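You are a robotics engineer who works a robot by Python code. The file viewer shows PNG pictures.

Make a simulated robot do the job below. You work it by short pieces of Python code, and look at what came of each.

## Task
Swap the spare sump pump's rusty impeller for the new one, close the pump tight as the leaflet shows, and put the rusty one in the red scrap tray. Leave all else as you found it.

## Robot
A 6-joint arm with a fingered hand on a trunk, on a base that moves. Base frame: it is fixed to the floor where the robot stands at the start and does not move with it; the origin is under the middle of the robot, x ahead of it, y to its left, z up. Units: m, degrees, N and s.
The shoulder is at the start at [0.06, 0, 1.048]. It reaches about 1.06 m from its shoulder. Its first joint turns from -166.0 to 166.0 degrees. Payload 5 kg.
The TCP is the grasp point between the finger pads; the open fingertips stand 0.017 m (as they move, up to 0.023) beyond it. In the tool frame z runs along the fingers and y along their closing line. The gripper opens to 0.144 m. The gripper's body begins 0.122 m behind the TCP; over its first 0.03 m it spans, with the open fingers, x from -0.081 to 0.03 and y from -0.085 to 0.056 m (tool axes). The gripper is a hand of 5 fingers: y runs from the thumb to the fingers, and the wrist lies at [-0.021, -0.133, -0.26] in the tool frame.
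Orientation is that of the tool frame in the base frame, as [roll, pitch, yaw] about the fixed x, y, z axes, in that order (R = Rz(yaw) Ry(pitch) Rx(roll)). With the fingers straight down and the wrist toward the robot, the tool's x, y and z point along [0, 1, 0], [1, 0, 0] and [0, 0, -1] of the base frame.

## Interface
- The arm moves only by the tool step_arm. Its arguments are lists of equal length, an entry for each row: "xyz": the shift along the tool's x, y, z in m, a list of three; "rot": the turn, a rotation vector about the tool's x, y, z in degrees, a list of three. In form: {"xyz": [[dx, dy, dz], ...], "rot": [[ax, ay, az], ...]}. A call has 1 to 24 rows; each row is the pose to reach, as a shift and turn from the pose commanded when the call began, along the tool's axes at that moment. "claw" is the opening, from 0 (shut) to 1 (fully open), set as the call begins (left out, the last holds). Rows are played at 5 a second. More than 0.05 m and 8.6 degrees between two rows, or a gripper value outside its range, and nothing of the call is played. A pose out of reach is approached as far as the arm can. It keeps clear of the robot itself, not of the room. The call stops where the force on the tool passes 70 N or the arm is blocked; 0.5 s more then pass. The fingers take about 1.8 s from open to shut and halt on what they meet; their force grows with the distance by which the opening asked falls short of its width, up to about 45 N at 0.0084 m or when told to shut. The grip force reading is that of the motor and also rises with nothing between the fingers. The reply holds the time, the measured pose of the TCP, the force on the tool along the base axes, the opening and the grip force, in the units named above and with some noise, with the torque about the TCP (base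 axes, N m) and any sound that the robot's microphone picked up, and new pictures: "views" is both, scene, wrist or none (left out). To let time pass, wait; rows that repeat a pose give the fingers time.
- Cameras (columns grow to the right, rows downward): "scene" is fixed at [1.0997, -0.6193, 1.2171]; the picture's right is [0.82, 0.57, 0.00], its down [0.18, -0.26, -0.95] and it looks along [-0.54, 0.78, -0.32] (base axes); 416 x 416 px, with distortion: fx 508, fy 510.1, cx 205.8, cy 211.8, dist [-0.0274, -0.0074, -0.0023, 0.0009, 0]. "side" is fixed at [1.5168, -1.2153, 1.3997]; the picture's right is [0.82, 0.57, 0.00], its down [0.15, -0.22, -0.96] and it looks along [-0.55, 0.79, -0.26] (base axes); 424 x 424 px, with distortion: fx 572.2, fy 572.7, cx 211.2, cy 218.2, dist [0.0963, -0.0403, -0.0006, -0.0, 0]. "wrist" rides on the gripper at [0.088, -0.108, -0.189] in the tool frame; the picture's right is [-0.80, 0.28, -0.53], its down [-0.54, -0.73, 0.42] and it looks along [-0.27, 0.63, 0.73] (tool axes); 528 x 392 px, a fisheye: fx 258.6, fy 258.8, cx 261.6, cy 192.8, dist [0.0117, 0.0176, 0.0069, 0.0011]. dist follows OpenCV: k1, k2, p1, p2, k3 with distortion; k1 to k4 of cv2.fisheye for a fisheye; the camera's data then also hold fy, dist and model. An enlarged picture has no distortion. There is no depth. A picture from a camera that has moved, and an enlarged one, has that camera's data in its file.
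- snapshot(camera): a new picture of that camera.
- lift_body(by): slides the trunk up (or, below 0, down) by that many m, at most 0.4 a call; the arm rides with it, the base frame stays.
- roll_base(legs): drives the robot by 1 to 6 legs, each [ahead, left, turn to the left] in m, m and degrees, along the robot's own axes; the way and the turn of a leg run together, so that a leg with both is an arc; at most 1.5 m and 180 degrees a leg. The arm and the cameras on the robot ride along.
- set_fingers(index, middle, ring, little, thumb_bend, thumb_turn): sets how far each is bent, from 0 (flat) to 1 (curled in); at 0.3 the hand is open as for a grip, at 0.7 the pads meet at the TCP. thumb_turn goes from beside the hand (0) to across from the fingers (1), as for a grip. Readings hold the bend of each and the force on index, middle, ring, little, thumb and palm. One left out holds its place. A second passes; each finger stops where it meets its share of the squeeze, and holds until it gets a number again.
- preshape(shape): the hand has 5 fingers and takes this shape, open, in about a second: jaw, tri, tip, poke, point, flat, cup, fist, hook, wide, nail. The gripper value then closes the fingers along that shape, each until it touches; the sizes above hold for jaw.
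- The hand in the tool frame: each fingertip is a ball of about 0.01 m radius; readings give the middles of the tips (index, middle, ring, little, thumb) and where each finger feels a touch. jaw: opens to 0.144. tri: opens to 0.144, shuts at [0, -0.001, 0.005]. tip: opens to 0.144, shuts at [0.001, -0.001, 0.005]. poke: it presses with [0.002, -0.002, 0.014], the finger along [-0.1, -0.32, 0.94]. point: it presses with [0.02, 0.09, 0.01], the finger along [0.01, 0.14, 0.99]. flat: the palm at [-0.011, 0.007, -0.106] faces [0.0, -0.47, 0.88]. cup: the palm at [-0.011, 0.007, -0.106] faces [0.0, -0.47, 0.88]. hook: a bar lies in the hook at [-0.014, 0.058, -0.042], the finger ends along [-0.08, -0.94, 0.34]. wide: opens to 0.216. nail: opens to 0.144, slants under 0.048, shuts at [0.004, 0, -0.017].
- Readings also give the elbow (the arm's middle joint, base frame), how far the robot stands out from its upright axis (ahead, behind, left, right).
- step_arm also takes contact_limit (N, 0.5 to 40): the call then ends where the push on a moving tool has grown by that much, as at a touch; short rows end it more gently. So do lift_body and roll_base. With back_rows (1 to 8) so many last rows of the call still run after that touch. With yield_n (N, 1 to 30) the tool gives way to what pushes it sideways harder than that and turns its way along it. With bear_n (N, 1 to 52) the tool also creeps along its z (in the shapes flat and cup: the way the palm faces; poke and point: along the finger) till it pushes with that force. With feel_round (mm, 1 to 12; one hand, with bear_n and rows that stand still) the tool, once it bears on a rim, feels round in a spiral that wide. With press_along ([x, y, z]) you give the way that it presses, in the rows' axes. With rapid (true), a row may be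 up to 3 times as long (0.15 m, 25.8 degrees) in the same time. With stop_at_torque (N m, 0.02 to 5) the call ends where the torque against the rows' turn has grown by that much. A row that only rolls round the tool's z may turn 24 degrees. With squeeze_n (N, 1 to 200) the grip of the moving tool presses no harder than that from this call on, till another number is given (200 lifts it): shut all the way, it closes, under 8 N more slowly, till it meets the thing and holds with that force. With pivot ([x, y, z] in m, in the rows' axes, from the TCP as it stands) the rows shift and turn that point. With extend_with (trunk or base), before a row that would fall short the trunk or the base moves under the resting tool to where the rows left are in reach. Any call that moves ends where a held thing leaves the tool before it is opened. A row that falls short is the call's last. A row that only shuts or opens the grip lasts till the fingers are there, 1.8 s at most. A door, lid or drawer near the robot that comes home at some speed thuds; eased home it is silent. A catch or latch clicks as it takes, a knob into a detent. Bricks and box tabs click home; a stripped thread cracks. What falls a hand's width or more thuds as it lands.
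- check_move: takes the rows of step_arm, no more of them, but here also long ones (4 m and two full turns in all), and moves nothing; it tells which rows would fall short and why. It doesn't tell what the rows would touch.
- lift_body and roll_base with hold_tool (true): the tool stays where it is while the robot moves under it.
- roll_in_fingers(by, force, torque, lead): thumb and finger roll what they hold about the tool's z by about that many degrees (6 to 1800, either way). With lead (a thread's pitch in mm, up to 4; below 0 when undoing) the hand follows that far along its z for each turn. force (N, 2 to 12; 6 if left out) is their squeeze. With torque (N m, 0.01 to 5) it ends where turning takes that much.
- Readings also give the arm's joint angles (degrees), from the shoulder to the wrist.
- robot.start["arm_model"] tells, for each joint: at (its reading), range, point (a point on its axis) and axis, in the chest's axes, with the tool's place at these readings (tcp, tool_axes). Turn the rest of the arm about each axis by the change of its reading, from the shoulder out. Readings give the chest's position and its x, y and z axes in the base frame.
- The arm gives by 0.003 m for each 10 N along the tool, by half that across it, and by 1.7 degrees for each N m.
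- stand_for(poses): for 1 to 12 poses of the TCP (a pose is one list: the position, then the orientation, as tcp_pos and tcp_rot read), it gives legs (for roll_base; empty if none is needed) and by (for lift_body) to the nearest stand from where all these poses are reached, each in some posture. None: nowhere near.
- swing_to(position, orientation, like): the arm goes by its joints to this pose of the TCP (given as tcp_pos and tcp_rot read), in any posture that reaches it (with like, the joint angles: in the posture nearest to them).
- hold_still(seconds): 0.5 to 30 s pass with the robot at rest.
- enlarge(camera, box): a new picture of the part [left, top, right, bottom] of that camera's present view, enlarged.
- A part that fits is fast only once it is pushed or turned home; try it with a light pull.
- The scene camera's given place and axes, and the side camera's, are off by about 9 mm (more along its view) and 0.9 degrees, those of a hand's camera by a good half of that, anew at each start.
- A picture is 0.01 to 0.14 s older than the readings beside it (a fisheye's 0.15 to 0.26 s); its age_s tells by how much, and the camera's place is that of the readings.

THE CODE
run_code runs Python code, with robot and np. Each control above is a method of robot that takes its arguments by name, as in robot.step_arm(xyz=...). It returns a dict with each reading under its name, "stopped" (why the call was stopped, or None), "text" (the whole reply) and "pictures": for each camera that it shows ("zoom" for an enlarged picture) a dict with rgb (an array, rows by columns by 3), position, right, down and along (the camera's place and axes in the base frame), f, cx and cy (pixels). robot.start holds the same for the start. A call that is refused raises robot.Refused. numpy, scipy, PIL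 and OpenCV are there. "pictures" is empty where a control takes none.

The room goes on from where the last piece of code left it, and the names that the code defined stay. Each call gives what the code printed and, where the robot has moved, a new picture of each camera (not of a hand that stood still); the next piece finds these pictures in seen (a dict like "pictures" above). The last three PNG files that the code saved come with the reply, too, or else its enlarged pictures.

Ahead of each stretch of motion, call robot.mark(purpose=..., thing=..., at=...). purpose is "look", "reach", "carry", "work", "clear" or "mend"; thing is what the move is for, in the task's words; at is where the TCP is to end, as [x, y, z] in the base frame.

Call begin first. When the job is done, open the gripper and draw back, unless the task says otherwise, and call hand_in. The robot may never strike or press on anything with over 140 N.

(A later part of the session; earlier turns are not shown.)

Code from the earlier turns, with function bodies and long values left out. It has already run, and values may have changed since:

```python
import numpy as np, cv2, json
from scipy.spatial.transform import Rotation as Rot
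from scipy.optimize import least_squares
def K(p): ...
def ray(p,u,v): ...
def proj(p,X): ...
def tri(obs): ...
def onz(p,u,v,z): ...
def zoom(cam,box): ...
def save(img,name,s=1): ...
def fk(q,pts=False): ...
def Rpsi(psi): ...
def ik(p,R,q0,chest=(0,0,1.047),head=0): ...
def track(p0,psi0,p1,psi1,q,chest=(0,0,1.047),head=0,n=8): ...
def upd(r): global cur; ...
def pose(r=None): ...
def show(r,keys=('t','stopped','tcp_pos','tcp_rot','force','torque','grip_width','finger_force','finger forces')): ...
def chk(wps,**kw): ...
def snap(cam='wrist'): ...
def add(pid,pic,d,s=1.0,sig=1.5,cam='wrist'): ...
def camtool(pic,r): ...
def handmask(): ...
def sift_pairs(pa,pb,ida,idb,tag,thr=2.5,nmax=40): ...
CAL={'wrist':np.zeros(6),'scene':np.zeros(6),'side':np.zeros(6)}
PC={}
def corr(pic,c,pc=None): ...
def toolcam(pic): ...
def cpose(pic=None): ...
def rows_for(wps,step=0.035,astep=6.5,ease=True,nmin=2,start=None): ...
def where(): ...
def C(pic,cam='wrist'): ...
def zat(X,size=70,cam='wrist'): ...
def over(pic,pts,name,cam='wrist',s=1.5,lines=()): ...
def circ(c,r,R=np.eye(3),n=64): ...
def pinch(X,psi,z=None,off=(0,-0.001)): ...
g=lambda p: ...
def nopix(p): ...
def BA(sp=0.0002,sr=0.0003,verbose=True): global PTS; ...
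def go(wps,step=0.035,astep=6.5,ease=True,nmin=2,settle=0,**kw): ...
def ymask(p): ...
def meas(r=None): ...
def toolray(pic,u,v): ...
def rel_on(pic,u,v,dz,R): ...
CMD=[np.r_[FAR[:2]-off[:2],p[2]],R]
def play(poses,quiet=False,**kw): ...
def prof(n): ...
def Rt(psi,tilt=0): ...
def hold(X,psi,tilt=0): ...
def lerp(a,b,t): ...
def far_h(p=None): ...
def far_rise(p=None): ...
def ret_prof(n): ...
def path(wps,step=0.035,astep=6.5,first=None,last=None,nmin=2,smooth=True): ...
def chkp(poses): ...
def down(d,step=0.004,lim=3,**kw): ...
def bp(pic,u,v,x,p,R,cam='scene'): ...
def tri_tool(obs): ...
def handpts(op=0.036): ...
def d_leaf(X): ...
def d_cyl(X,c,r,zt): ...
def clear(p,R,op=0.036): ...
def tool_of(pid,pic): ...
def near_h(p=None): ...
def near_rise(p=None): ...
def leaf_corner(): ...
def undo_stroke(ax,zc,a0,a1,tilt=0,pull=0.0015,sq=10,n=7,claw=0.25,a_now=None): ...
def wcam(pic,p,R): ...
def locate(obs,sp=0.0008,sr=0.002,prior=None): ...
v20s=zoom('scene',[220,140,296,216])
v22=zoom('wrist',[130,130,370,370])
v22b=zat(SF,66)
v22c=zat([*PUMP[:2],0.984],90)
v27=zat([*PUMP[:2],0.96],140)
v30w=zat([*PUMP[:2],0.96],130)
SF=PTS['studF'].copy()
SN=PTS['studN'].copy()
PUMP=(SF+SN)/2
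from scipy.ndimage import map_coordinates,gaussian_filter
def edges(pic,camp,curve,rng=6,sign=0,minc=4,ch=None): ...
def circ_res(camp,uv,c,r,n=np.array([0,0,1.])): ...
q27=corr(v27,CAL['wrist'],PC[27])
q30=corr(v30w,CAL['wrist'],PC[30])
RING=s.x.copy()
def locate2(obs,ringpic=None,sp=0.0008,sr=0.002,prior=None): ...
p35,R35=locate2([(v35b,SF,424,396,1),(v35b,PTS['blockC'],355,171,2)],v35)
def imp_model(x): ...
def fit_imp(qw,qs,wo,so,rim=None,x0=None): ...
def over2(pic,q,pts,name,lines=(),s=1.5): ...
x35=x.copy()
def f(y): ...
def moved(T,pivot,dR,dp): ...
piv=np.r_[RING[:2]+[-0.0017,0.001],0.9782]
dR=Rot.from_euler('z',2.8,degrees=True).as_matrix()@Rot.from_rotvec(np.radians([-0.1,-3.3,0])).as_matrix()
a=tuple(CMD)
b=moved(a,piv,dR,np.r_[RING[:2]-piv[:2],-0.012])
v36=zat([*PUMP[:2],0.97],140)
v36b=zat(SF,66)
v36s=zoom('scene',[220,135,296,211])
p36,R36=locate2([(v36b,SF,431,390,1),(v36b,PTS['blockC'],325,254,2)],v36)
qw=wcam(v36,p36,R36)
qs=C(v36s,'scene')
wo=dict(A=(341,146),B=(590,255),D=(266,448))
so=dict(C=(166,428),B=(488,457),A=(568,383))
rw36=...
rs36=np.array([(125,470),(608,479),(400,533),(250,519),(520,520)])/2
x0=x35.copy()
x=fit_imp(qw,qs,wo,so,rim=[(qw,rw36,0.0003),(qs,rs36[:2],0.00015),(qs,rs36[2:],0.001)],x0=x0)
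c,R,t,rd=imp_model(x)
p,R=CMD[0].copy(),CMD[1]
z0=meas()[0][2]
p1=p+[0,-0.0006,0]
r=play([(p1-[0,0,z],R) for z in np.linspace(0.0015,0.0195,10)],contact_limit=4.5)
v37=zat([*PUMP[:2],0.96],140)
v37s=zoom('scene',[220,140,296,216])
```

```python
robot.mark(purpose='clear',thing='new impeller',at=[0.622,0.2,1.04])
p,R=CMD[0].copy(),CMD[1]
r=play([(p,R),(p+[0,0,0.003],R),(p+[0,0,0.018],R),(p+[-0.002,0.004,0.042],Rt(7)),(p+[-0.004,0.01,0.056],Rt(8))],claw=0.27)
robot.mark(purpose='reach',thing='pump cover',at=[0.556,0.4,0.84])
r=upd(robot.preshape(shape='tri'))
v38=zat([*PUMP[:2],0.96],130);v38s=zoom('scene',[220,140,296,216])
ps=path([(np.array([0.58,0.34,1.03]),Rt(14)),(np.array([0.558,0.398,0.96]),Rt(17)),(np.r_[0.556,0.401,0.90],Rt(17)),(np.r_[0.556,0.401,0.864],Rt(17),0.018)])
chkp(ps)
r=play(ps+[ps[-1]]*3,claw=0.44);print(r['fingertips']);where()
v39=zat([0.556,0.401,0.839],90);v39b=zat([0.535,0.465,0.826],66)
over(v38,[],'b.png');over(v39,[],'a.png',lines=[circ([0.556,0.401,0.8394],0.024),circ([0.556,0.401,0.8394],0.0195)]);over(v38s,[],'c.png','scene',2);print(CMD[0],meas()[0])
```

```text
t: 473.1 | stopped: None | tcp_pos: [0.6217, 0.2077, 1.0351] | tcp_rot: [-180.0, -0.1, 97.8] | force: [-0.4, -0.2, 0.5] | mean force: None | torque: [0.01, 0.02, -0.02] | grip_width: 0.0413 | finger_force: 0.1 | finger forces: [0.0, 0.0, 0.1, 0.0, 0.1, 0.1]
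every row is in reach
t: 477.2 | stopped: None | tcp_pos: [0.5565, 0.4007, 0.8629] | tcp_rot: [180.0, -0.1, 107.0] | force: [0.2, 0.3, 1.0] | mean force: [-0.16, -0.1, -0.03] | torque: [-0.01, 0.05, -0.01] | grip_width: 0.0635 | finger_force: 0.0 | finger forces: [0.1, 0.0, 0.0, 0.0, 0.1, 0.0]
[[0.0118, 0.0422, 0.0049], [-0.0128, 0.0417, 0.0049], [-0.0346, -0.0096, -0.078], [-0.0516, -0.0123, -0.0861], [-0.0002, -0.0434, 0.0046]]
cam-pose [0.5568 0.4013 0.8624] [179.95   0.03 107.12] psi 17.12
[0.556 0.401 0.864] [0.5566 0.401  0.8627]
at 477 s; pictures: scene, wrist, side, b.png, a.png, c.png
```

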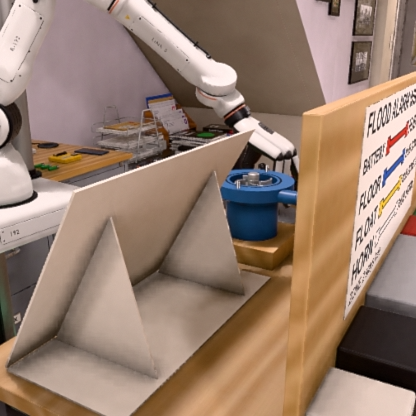

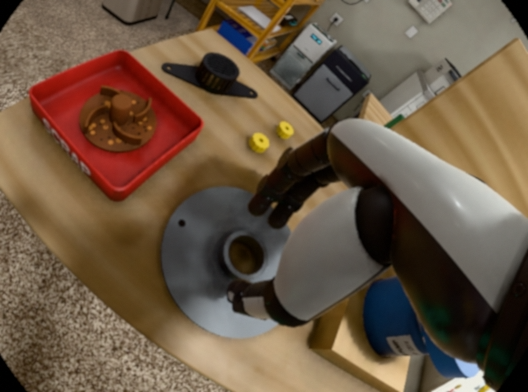

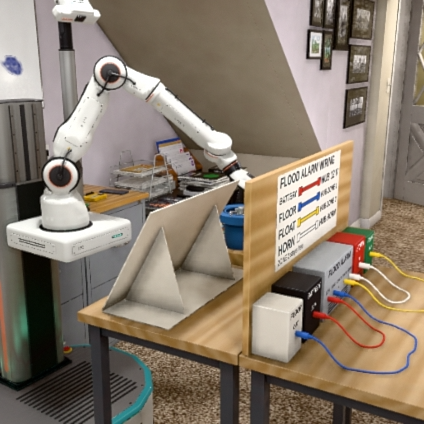

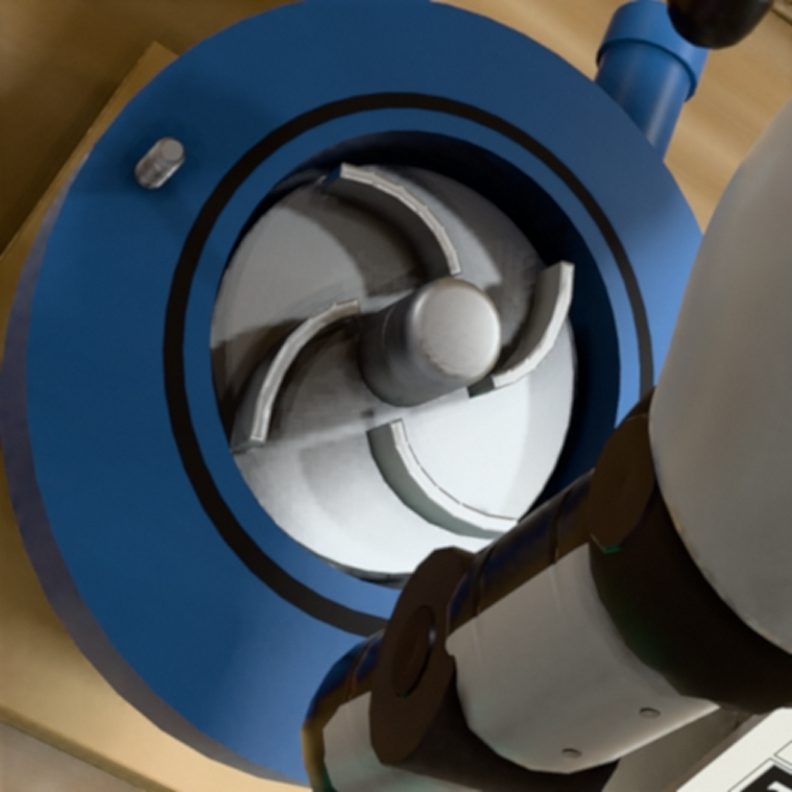

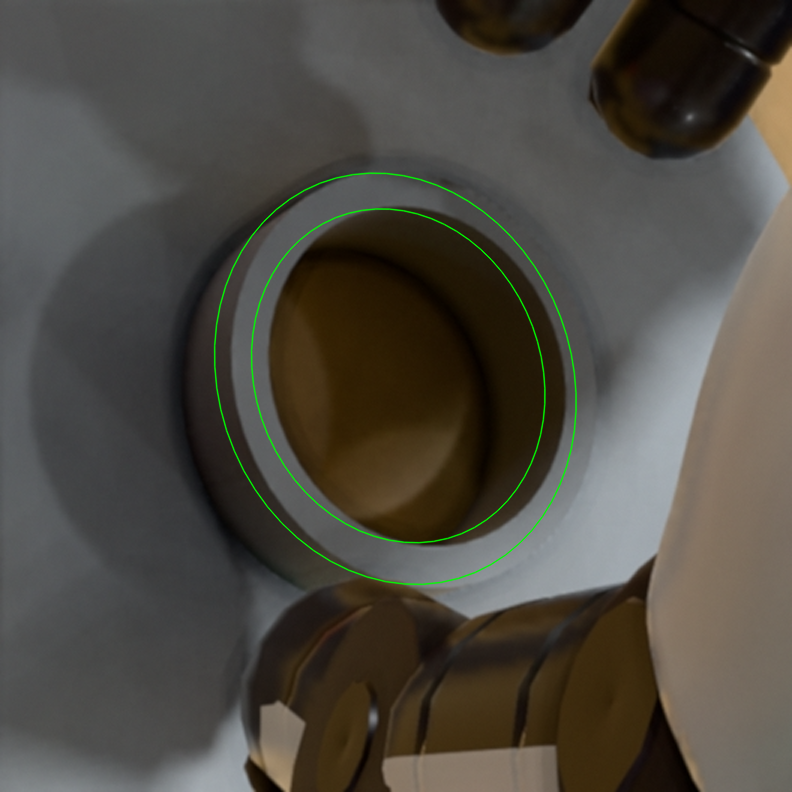

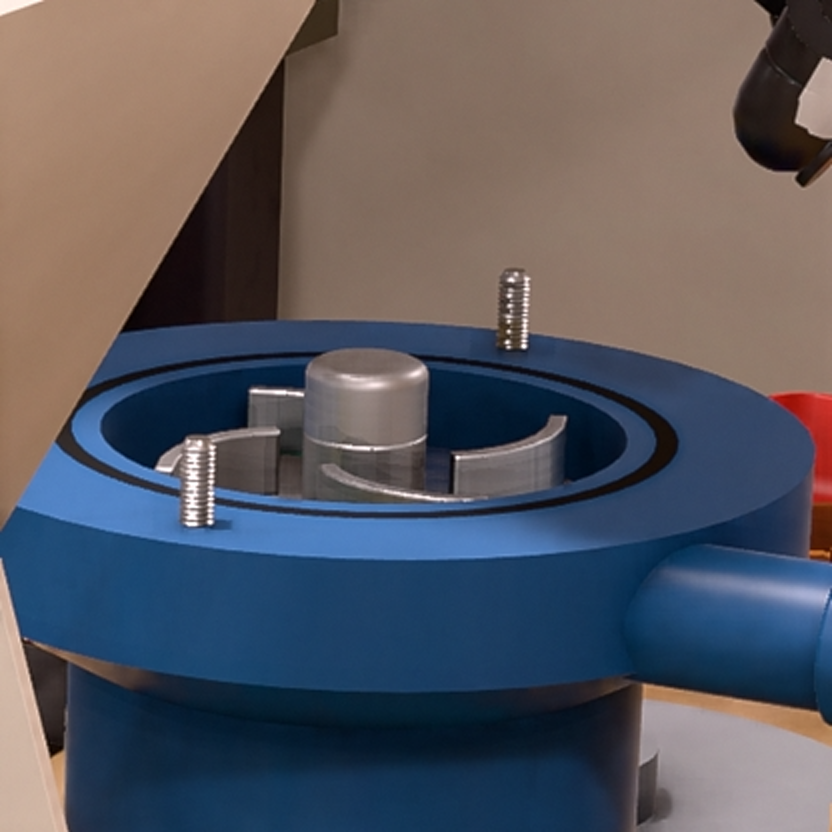

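```python
p,R=meas();CMD[0],CMD[1]=p,R
cc=onz(wcam(v39,p,R),417/1.5,376/1.5,0.8405);print(cc)
Rg=Rt(17);tgt=cc-Rg@np.array([0,-0.0012,0])
a=tuple(CMD);m=(np.r_[tgt[:2],0.851],Rg);b=(np.r_[tgt[:2],0.8365],Rg)
r=play([lerp(a,m,.33),lerp(a,m,.66),m]+[lerp(m,b,t) for t in np.linspace(0,1,7)[1:]],contact_limit=2.5,claw=0.41);where()
r=play([tuple(CMD)]*5,claw=0,squeeze_n=22);print(r['fingertips']);where()
v40=zoom('wrist',[130,130,370,370]);over(v40,[],'a.png')
```

```text
[0.5561 0.3991 0.8405]
t: 479.6 | stopped: stopped in row 9: the force on the tool changed by as much as was asked; the commanded pose now lies on the row's line, as far along as the tool got | tcp_pos: [0.5576, 0.4, 0.8418] | tcp_rot: [180.0, 0.0, 107.0] | force: [-0.5, -0.4, 1.3] | mean force: None | torque: [-0.02, -0.02, -0.01] | grip_width: 0.0588 | finger_force: 0.0 | finger forces: [0.0, 0.4, 0.0, 0.1, 0.5, 0.0]
cam-pose [0.5581 0.3999 0.8409] [179.97   0.08 107.2 ] psi 17.2
t: 481.2 | stopped: None | tcp_pos: [0.5573, 0.4001, 0.8418] | tcp_rot: [-179.9, -0.1, 107.0] | force: [-0.5, 1.1, 0.9] | mean force: [0.1, 0.02, 1.37] | torque: [0.03, 0.04, -0.01] | grip_width: 0.0404 | finger_force: 22.2 | finger forces: [8.8, 10.8, 0.0, 0.0, 20.0, 0.0]
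[[0.0125, 0.029, 0.0052], [-0.012, 0.0295, 0.0057], [-0.035, -0.0098, -0.085], [-0.0512, -0.0106, -0.0932], [0.0013, -0.0316, 0.0046]]
cam-pose [0.5578 0.4    0.841 ] [-179.97    0.06  107.16] psi 17.16
at 481 s; pictures: scene, wrist, side, a.png
```

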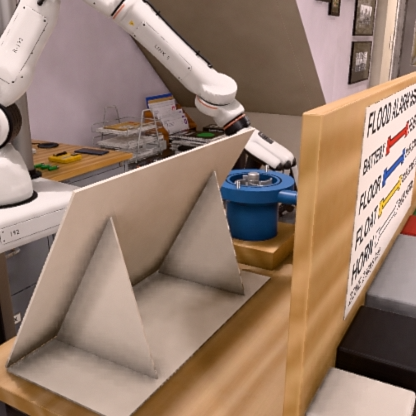

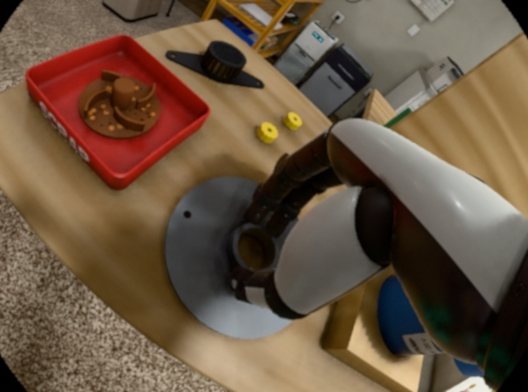

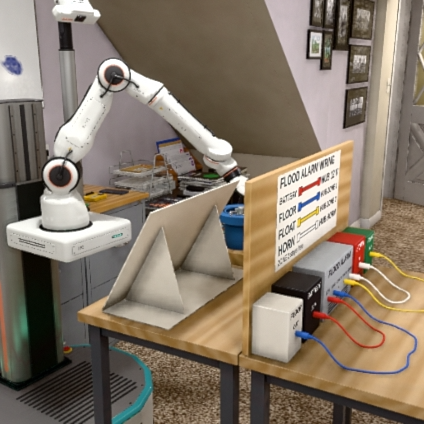

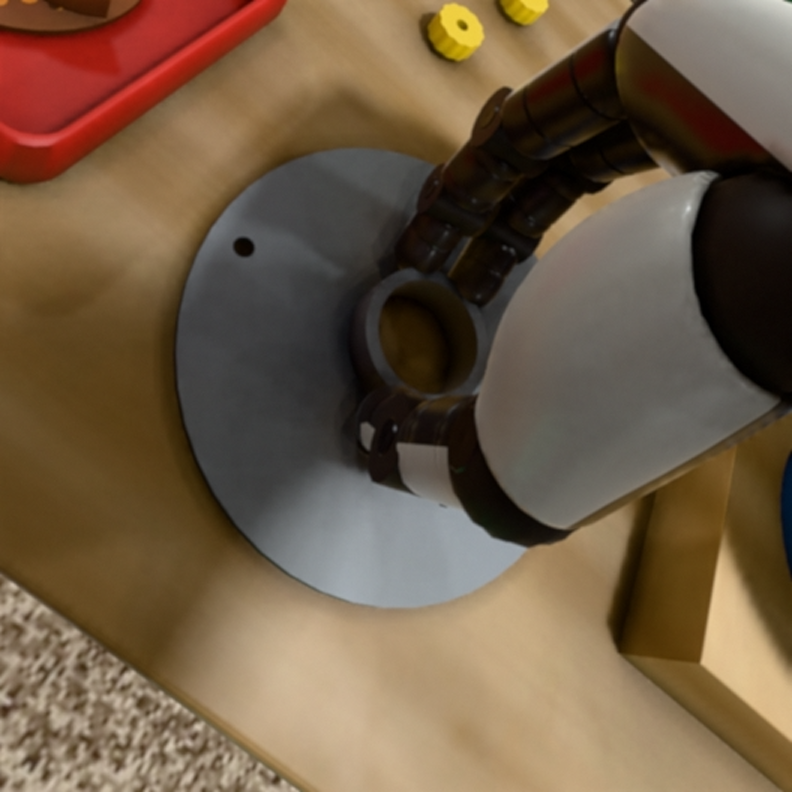

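```python
robot.mark(purpose='carry',thing='pump cover',at=[0.623,0.2,0.985])
p,R=CMD[0].copy(),CMD[1];Rp=Rt(6.5);pc=RING[:3]-Rp@np.array([0,-0.0012,0])
ps=path([(p+[0,0,0.02],R,0.012),(np.array([0.56,0.39,0.99]),Rt(15)),(np.array([0.585,0.32,1.035]),Rt(11)),(np.r_[pc[:2],1.03],Rp),(np.r_[pc[:2],1.007],Rp,0.012)],step=0.03)
chkp(ps)
r=play(ps+[ps[-1]]*3);print(r['fingertips']);where()
v41=zoom('wrist',[145,155,335,345]);v41b=zat(SF+[0,0,0.01],66);v41c=zat([*PUMP[:2],1.007],80);v41s=zoom('scene',[220,135,296,211])
over(v41,[SF],'a.png');over(v41s,[SN,SF],'c.png','scene',2);over(v41b,[SF],'b.png');print(CMD[0],meas()[0])
```

```text
every row is in reach
t: 485.4 | stopped: None | tcp_pos: [0.6228, 0.2004, 1.0052] | tcp_rot: [-180.0, -0.1, 96.3] | force: [0.5, 0.2, -5.7] | mean force: [-0.02, 0.14, -5.54] | torque: [0.01, 0.0, -0.01] | grip_width: 0.0398 | finger_force: 22.7 | finger forces: [8.5, 10.2, 0.0, 0.0, 18.2, 0.1]
[[0.0125, 0.029, 0.0052], [-0.0128, 0.03, 0.006], [-0.0349, -0.0057, -0.0933], [-0.0522, -0.0076, -0.0995], [0.0001, -0.0318, 0.0039]]
cam-pose [0.6228 0.1991 1.0068] [179.96  -0.1   96.44] psi 6.44
[0.6241 0.2007 1.007 ] [0.6228 0.1997 1.006 ]
at 485 s; pictures: scene, wrist, side, a.png, c.png, b.png
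```

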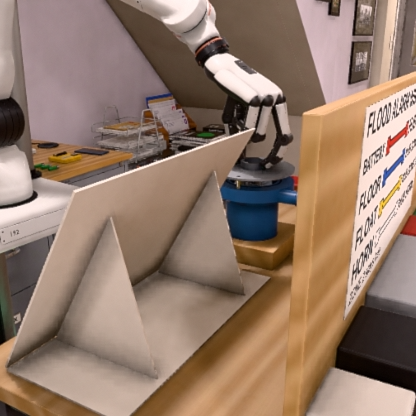

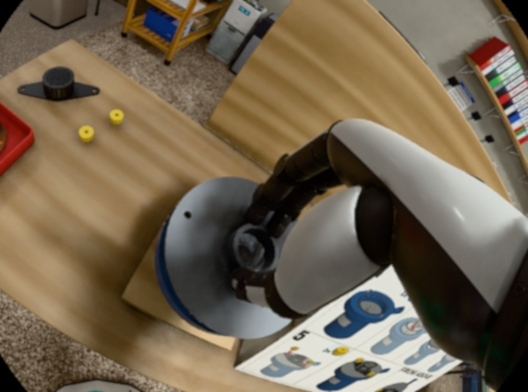

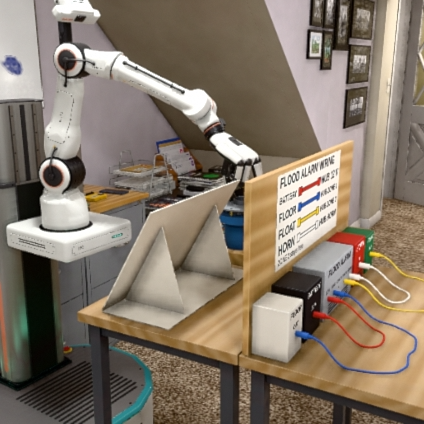

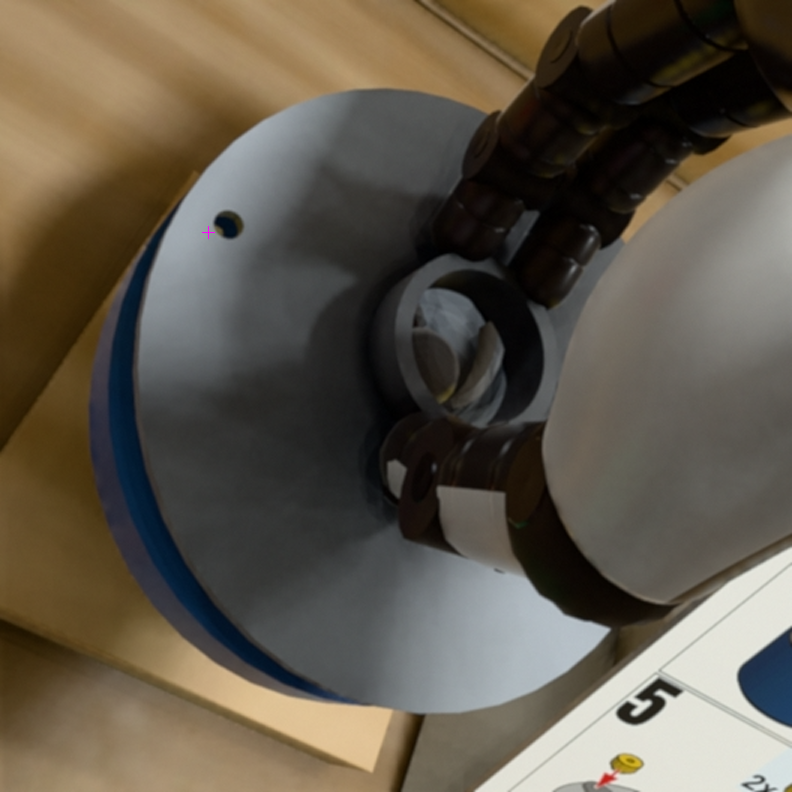

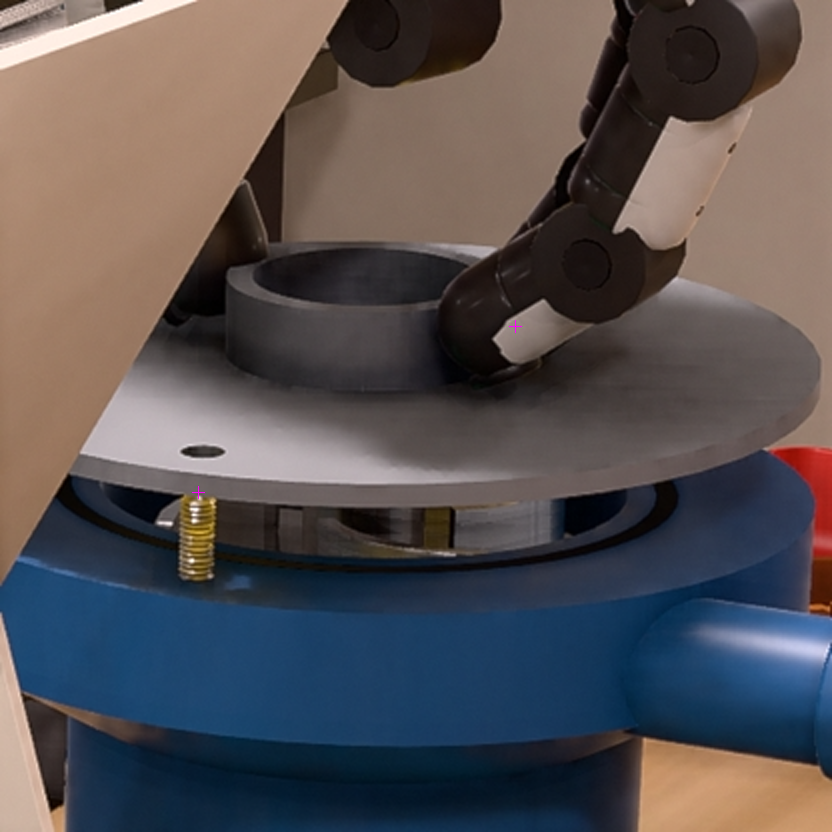

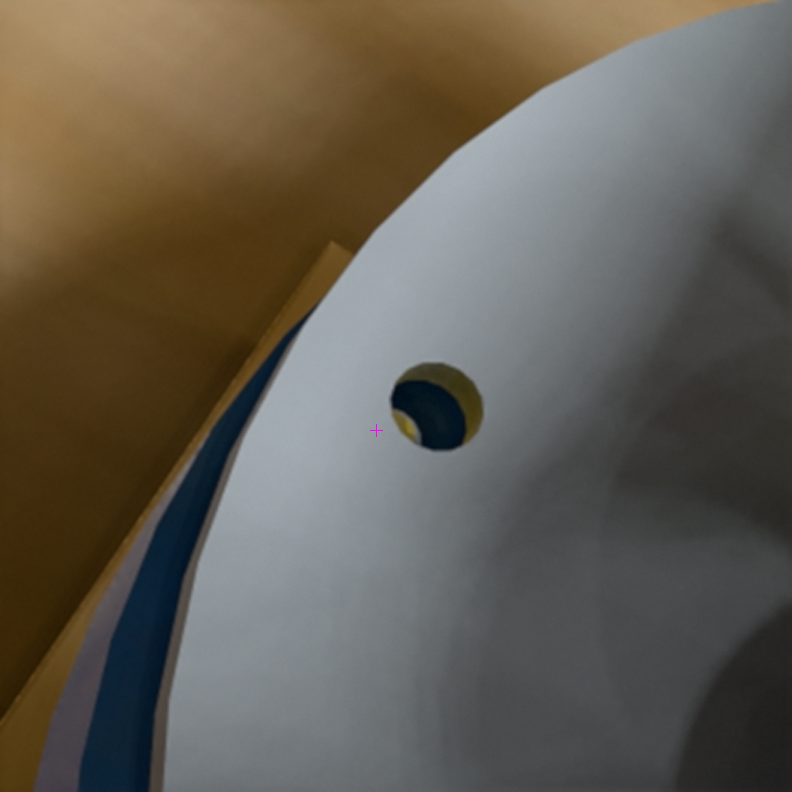

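```python
v41n=zat([0.72,0.475,0.838],70)
def rimfit(pics,c0,r0,**kw):
    E=[(q,edges(pic,q,circ(c0,r0,n=120),**kw)) for pic,q in pics]
    s=least_squares(lambda x:np.concatenate([circ_res(q,e,np.array(c0),x[0])/0.0002 for q,e in E]),[r0],loss='cauchy');return s.x,[len(e) for _,e in E],np.median(np.abs(s.fun))
print('flange',rimfit([(v30w,q30),(v27,q27)],RING[:3],0.078,rng=6,minc=3,ch=[-.5,0,.5]))
q22=corr(v22,CAL['wrist'],PC[22]);q22c=corr(v22c,CAL['wrist'],PC[22])
print('cover',rimfit([(v22,q22)],np.r_[RING[:2],0.9707],0.078,rng=3,minc=3))
print('collar in',rimfit([(v22c,q22c)],np.r_[RING[:2],0.9842],0.0197,rng=6,minc=3,sign=1))
print('seated near hole (scene)',onz(C(v20s,'scene'),196.5/2,501.5/2,0.9707),proj(C(v20s,'scene'),np.r_[SN[:2],0.9707])*2)
over(v41n,[PTS['nutA'],PTS['nutB']],'a.png');over(v41c,[],'b.png')
```

```text
flange (array([0.0796]), [54, 21], np.float64(0.5082896246180746))
cover (array([0.0791]), [26], np.float64(0.9796850752446726))
collar in (array([0.0198]), [121], np.float64(0.6724491798323732))
seated near hole (scene) [0.6309 0.1317 0.9707] [[196.7029 498.9401]]
at 485 s; pictures: a.png, b.png
```

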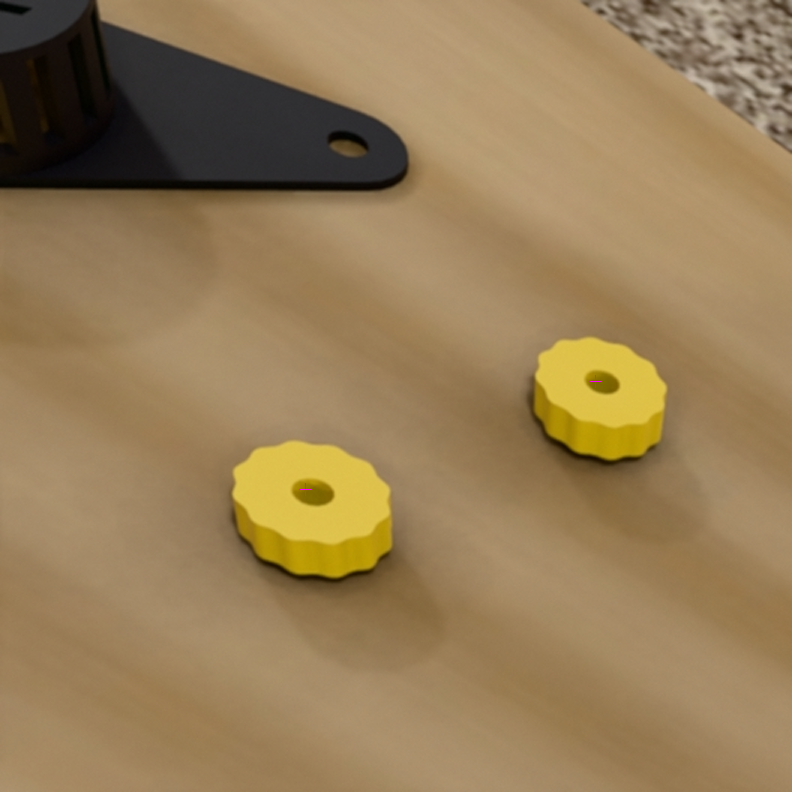

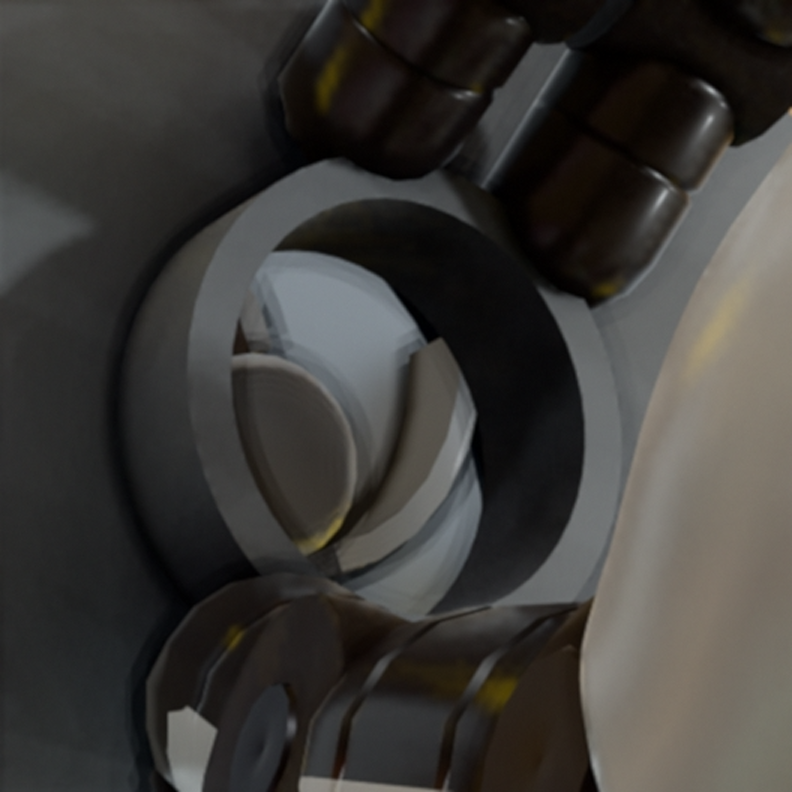

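```python
HH=np.linalg.norm(SF[:2]-SN[:2])/2;YAW0=np.arctan2(*(SF-SN)[[1,0]])
def plate(x):
    c=x[:3];R=Rot.from_rotvec([x[3],x[4],0]).as_matrix()@Rot.from_euler('z',x[5]+YAW0).as_matrix()
    return c,R,c+HH*R[:,0],c-HH*R[:,0]
def fit_plate(qb,far,qs,near,circs,x0,extra=None):
    def f(x):
        c,R,hf,hn=plate(x)
        r=[(proj(qb,hf)[0]-np.array(far)/1.5)/0.7,(proj(qs,hn)[0]-np.array(near)/2)/0.5]
        r+=[circ_res(q,e,c+h*R[:,2],rr,R[:,2])/sg for q,e,h,rr,sg in circs]
        if extra: r.append(extra(x))
        return np.concatenate(r)
    s=least_squares(f,x0,x_scale=1e-3,loss='soft_l1');x=s.x;c,R,hf,hn=plate(x)
    print('c',(c[:2]-PUMP[:2]).round(4),c[2].round(4),'tilt',np.degrees(x[3:5]).round(2),'yaw',np.degrees(x[5]).round(2),'far',(hf-SF).round(4),'near',(hn-SN).round(4),s.fun[:4].round(1),np.median(np.abs(s.fun)).round(2));return x
def cover_fit(big,colp,holep,sc,p,R,far,near,x0):
    qb,qc,qh,qs=wcam(big,p,R),wcam(colp,p,R),wcam(holep,p,R),C(sc,'scene');x=np.array(x0,float)
    for rng in(8,3,2):
        c,Rr,hf,hn=plate(x);n=Rr[:,2]
        e1=edges(big,qb,circ(c,0.0793,Rr,120),rng=rng/2+1,minc=2.5)
        e2=edges(colp,qc,circ(c+0.0135*n,0.0198,Rr,60),rng=rng+1,minc=3,sign=1)
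        cv=circ(c,0.0793,Rr,240);cv=cv[((cv-c)@np.array([0.5,-0.865,0]))>0.02]
        e3=edges(sc,qs,cv,rng=rng/2+1,minc=2.5,sign=-1)
        x=fit_plate(qh,far,qs,near,[(qb,e1,0,0.0793,0.0005),(qc,e2,0.0135,0.0198,0.0004),(qs,e3,0,0.0793,0.002)],x)
    print(len(e1),len(e2),len(e3))
    c,Rr,hf,hn=plate(x);n=Rr[:,2]
    over2(big,qb,[hf,SF],'a.png',[circ(c,0.0793,Rr),circ(c+0.0135*n,0.0198,Rr),circ(RING[:3],0.0796)]);over2(sc,qs,[hn,SN],'c.png',[circ(c,0.0793,Rr),circ(c+0.0135*n,0.024,Rr)],2)
    return x
print('reference, seated:')
p,R=tool_of(22,v22b)
xref=cover_fit(v22,v22c,v22b,v20s,p,R,(389,417),(196.5,501.5),np.r_[PUMP[:2],0.9707,0,0,0])
print('now:')
p41,R41=locate([(v41b,PTS['blockC'],332,240,1),(v41n,PTS['nutA'],313,491,1.5),(v41n,PTS['nutB'],602,382,1.5),(v41b,SF,391,438,2.5)])
x41=cover_fit(v41,v41c,v41b,v41s,p41,R41,(437,406),(202.5,451),np.r_[PUMP[:2],0.9905,0,0,0])
```

```text
reference, seated:
c [-0.0005  0.0004] 0.9712 tilt [0.71 0.47] yaw 0.41 far [-0.001   0.0003 -0.0093] near [-0.      0.0005 -0.0109] [-1.  -2.   1.5 -1. ] 0.25
c [-0.0004  0.0003] 0.9711 tilt [0.65 0.41] yaw 0.46 far [-0.0009  0.0003 -0.0094] near [ 0.0001  0.0004 -0.0109] [-0.6 -1.5  2.1 -0.8] 0.27
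c [-0.0004  0.0003] 0.9712 tilt [0.66 0.44] yaw 0.48 far [-0.001   0.0003 -0.0094] near [ 0.0001  0.0004 -0.0109] [-0.6 -1.4  2.2 -0.7] 0.24
70 61 80
now:
locate dp [-0.0002  0.0006  0.0004] dr [0.03 0.08 0.05] res [ 0.1  0.6 -0.3 -0.2 -0.3 -0.2  0.1 -0.8]
c [-0.0008 -0.0006] 0.992 tilt [2.14 0.52] yaw 1.48 far [-0.0025 -0.0009  0.0132] near [ 0.0009 -0.0004  0.0083] [-4.2 -0.7  0.1 -6.7] 0.48
Traceback (most recent call last):
  File "code74", line 23, in cover_fit
    x=fit_plate(qh,far,qs,near,[(qb,e1,0,0.0793,0.0005),(qc,e2,0.0135,0.0198,0.0004),(qs,e3,0,0.0793,0.002)],x)
  File "code74", line 13, in fit_plate
    s=least_squares(f,x0,x_scale=1e-3,loss='soft_l1');x=s.x;c,R,hf,hn=plate(x)
  File "code74", line 10, in f
    r+=[circ_res(q,e,c+h*R[:,2],rr,R[:,2])/sg for q,e,h,rr,sg in circs]
        ~~~~~~~~^^^^^^^^^^^^^^^^^^^^^^^^^^
  File "code64", line 16, in circ_res
    o=np.array(camp['position']);d=np.c_[(uv[:,0]-camp['cx'])/camp['f'],(uv[:,1]-camp['cy'])/camp['f'],np.ones(len(uv))]@Rc(camp).T
                                          ~~^^^^^
IndexError: too many indices for array: array is 1-dimensional, but 2 were indexed
at 485 s; pictures: a.png, c.png
```

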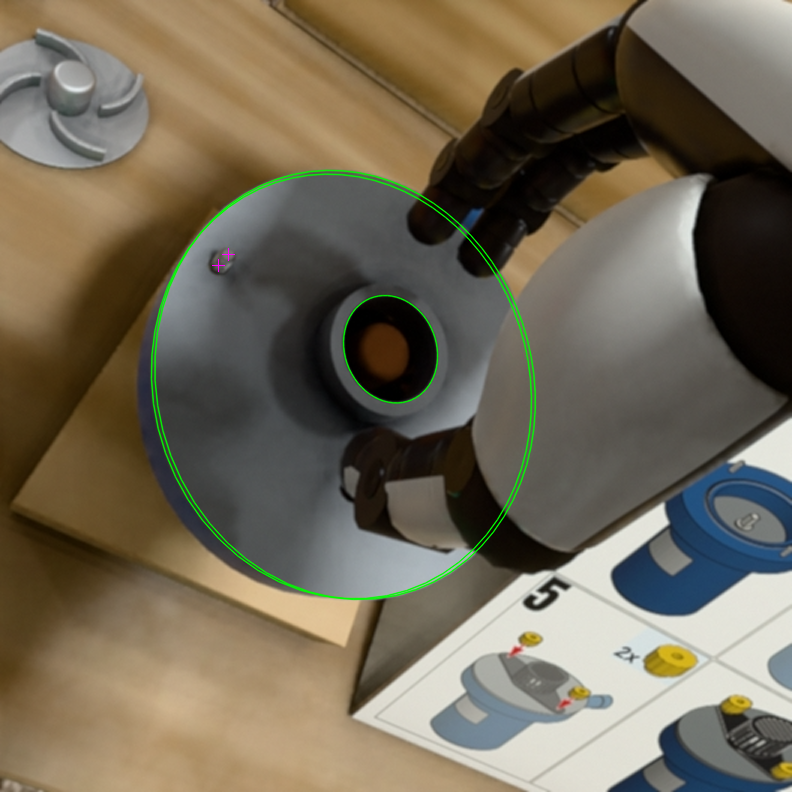

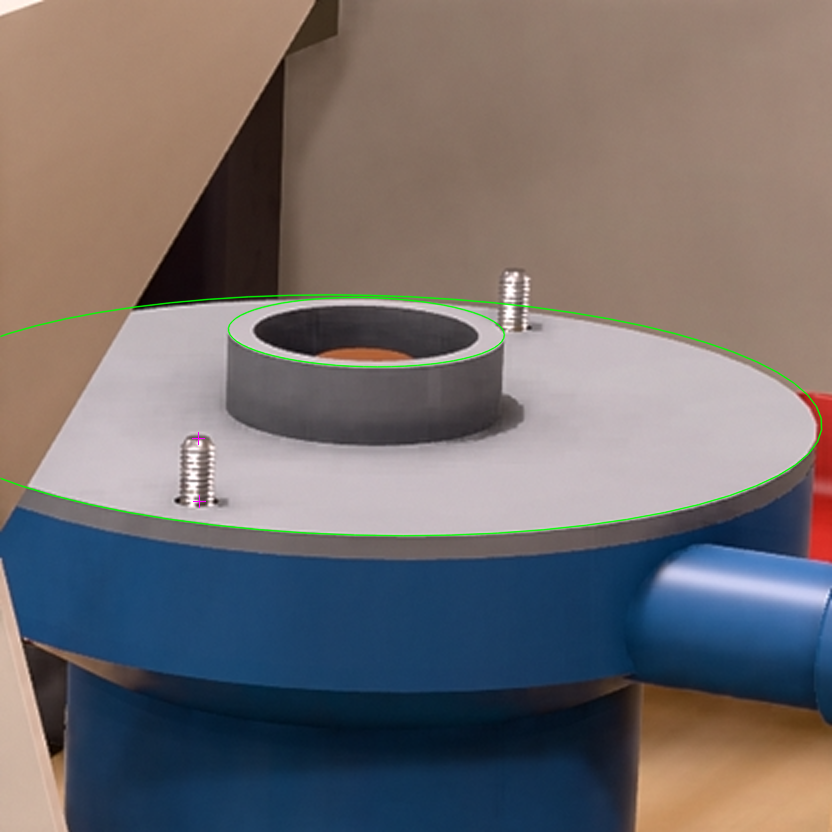

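```python
def edgesc(pic,camp,curve,rng=4,minc=2.5):
    im=pic['rgb'].astype(float);G=[gaussian_filter(im[...,i],0.9) for i in range(3)]
    uv=proj(camp,curve);t=np.gradient(uv,axis=0);t/=np.linalg.norm(t,axis=1)[:,None];n=np.c_[t[:,1],-t[:,0]]
    s=np.arange(-rng,rng+.01,.25);out=[]
    for p,nn in zip(uv,n):
        P=p+s[:,None]*nn
        if P.min()<2 or P.max()>im.shape[0]-3: continue
        d=np.sqrt(sum(np.gradient(map_coordinates(g,[P[:,1],P[:,0]],order=3,prefilter=False),s)**2 for g in G)/3);i=np.argmax(d)
        if d[i]>minc and 1<i<len(s)-2: out.append(P[i])
    return np.array(out).reshape(-1,2)
def cover_fit(big,colp,holep,sc,p,R,far,near,x0,draw=True):
    qb,qc,qh,qs=wcam(big,p,R),wcam(colp,p,R),wcam(holep,p,R),C(sc,'scene');x=np.array(x0,float)
    for rng in(3.5,2.5,2):
        c,Rr,hf,hn=plate(x);n=Rr[:,2]
        e1=edgesc(big,qb,circ(c,0.079,Rr,120),rng=rng)
        e2=edgesc(colp,qc,circ(c+0.0135*n,0.0198,Rr,60),rng=rng*2)
        cv=circ(c-0.004*n,0.079,Rr,200);e3=edgesc(sc,qs,cv[((cv-c)@np.array([0.5,-0.865,0]))>0.02],rng=rng)
        e4=edgesc(sc,qs,circ(c+0.0135*n,0.0198,Rr,40),rng=rng*.8)
        cv=circ(c,0.079,Rr,200);e5=edgesc(sc,qs,cv[((cv-c)@np.array([0.5,-0.865,0]))<0.0],rng=rng,minc=1.2)
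        x=fit_plate(qh,far,qs,near,[(qb,e1,0,0.079,0.0005),(qc,e2,0.0135,0.0198,0.0004),(qs,e3,-0.004,0.079,0.002),(qs,e4,0.0135,0.0198,0.001),(qs,e5,0,0.079,0.002)],x)
    print(len(e1),len(e2),len(e3),len(e4),len(e5))
    c,Rr,hf,hn=plate(x);n=Rr[:,2]
    over2(big,qb,[hf,SF],'a.png',[circ(c,0.079,Rr),circ(c+0.0135*n,0.0198,Rr),circ(RING[:3],0.0796)]);over2(sc,qs,[hn,SN],'c.png',[circ(c,0.079,Rr),circ(c-0.004*n,0.079,Rr),circ(c+0.0135*n,0.0198,Rr)],2)
    return x
p,R=tool_of(22,v22b)
xref=cover_fit(v22,v22c,v22b,v20s,p,R,(389,417),(196.5,501.5),np.r_[PUMP[:2],0.9707,0,0,0])
print('now:')
x41=cover_fit(v41,v41c,v41b,v41s,p41,R41,(437,406),(202.5,451),np.r_[PUMP[:2]+[0,-0.0005],0.991,np.radians(1.8),np.radians(0.5),0.01])
```

```text
c [-0.0002  0.0002] 0.9708 tilt [0.27 0.27] yaw 0.33 far [-0.0006  0.0002 -0.0102] near [ 0.0002  0.0003 -0.0107] [-0.1 -0.6  1.9 -1.4] 0.48
c [-0.0002  0.0002] 0.9709 tilt [0.32 0.31] yaw 0.36 far [-0.0007  0.0002 -0.0101] near [ 0.0002  0.0003 -0.0107] [-0.1 -0.6  2.  -1.3] 0.42
c [-0.0002  0.0002] 0.9709 tilt [0.35 0.29] yaw 0.4 far [-0.0007  0.0001 -0.01  ] near [ 0.0003  0.0003 -0.0107] [ 0.2 -0.4  2.3 -1.1] 0.35
60 61 67 38 52
now:
c [ 0.0001 -0.0009] 0.9909 tilt [2.01 0.37] yaw 1.44 far [-0.0016 -0.0012  0.0119] near [ 0.0017 -0.0007  0.0073] [ 0.1 -0.6  3.1  0. ] 0.45
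c [ 0.0002 -0.001 ] 0.9909 tilt [2.03 0.35] yaw 1.51 far [-0.0016 -0.0013  0.012 ] near [ 0.0019 -0.0008  0.0073] [ 1.2 -0.1  3.8  0.3] 0.36
c [ 0.0002 -0.0011] 0.9909 tilt [2.05 0.3 ] yaw 1.52 far [-0.0016 -0.0013  0.012 ] near [ 0.002  -0.0008  0.0073] [ 1.9 -0.1  3.8  0.4] 0.4
23 51 59 34 26
at 485 s; pictures: a.png, c.png
```

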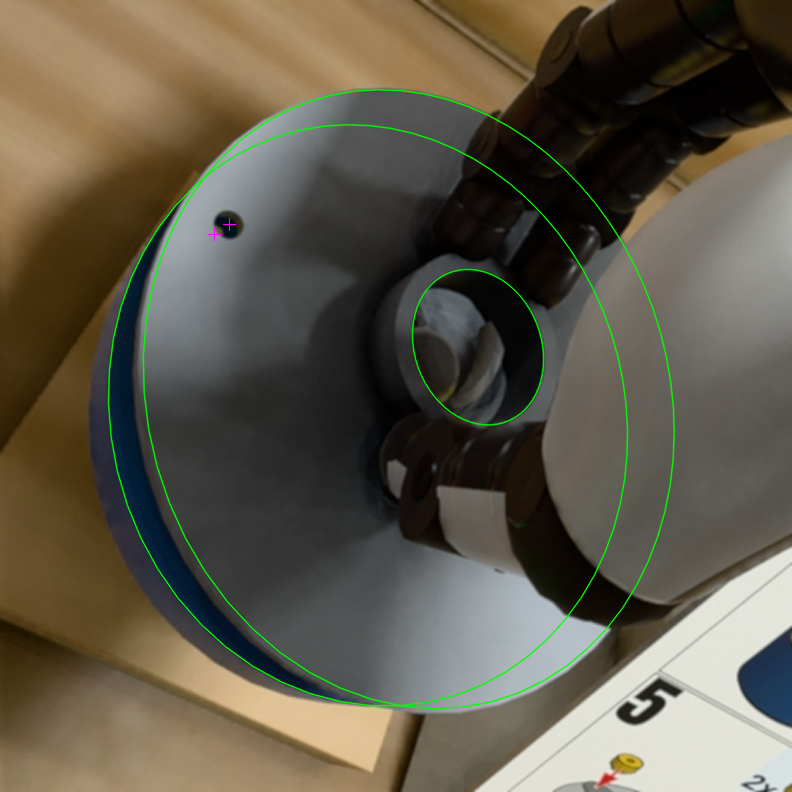

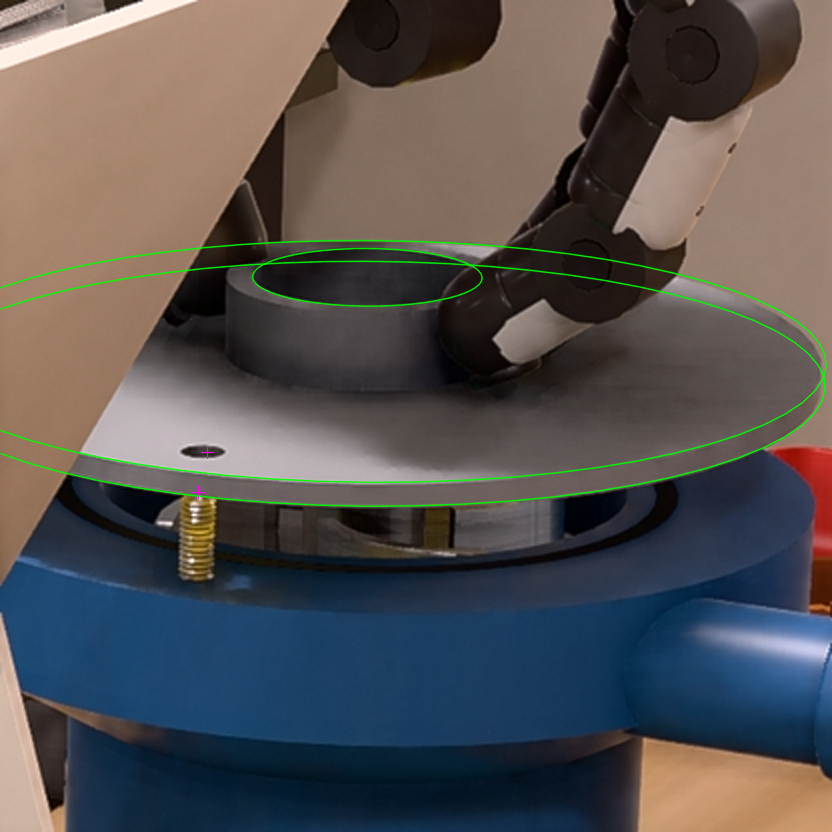

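```python
CMD[0],CMD[1]=p41.copy(),R41.copy()
piv=x41[:3].copy()
dR=Rot.from_euler('z',-1.0,degrees=True).as_matrix()@Rot.from_rotvec(np.radians([-1.75,-0.05,0])).as_matrix()
a=tuple(CMD);b=moved(a,piv,dR,np.array([-0.0003,0.0012,-0.004]))
r=play([lerp(a,b,t) for t in(.5,1,1,1,1)]);print(r['fingertips']);where()
v42=zoom('wrist',[145,155,335,345]);v42b=zat(SF+[0,0,0.005],66);v42c=zat([*PUMP[:2],1.002],80);v42s=zoom('scene',[220,135,296,211]);v42n=zat([0.72,0.475,0.838],70)
over(v42n,[PTS['nutA'],PTS['nutB']],'a.png');over(v42s,[SN,SF],'c.png','scene',2);over(v42b,[SF],'b.png');print(CMD[0],meas()[0])
```

```text
t: 486.5 | stopped: None | tcp_pos: [0.6229, 0.2009, 1.0023] | tcp_rot: [-179.7, 1.5, 95.5] | force: [-0.4, -0.6, -4.9] | mean force: [0.06, -0.05, -5.53] | torque: [0.03, 0.0, 0.02] | grip_width: 0.0387 | finger_force: 22.3 | finger forces: [8.4, 11.3, 0.0, 0.0, 18.8, 0.1]
[[0.0116, 0.0279, 0.0055], [-0.0128, 0.03, 0.006], [-0.0349, -0.0057, -0.0933], [-0.0522, -0.0076, -0.0995], [0.0001, -0.0318, 0.0039]]
cam-pose [0.6231 0.2012 1.0034] [-179.68    1.39   95.26] psi 5.26
[0.6223 0.202  1.0023] [0.623  0.2011 1.0028]
at 487 s; pictures: scene, wrist, side, a.png, c.png, b.png
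```

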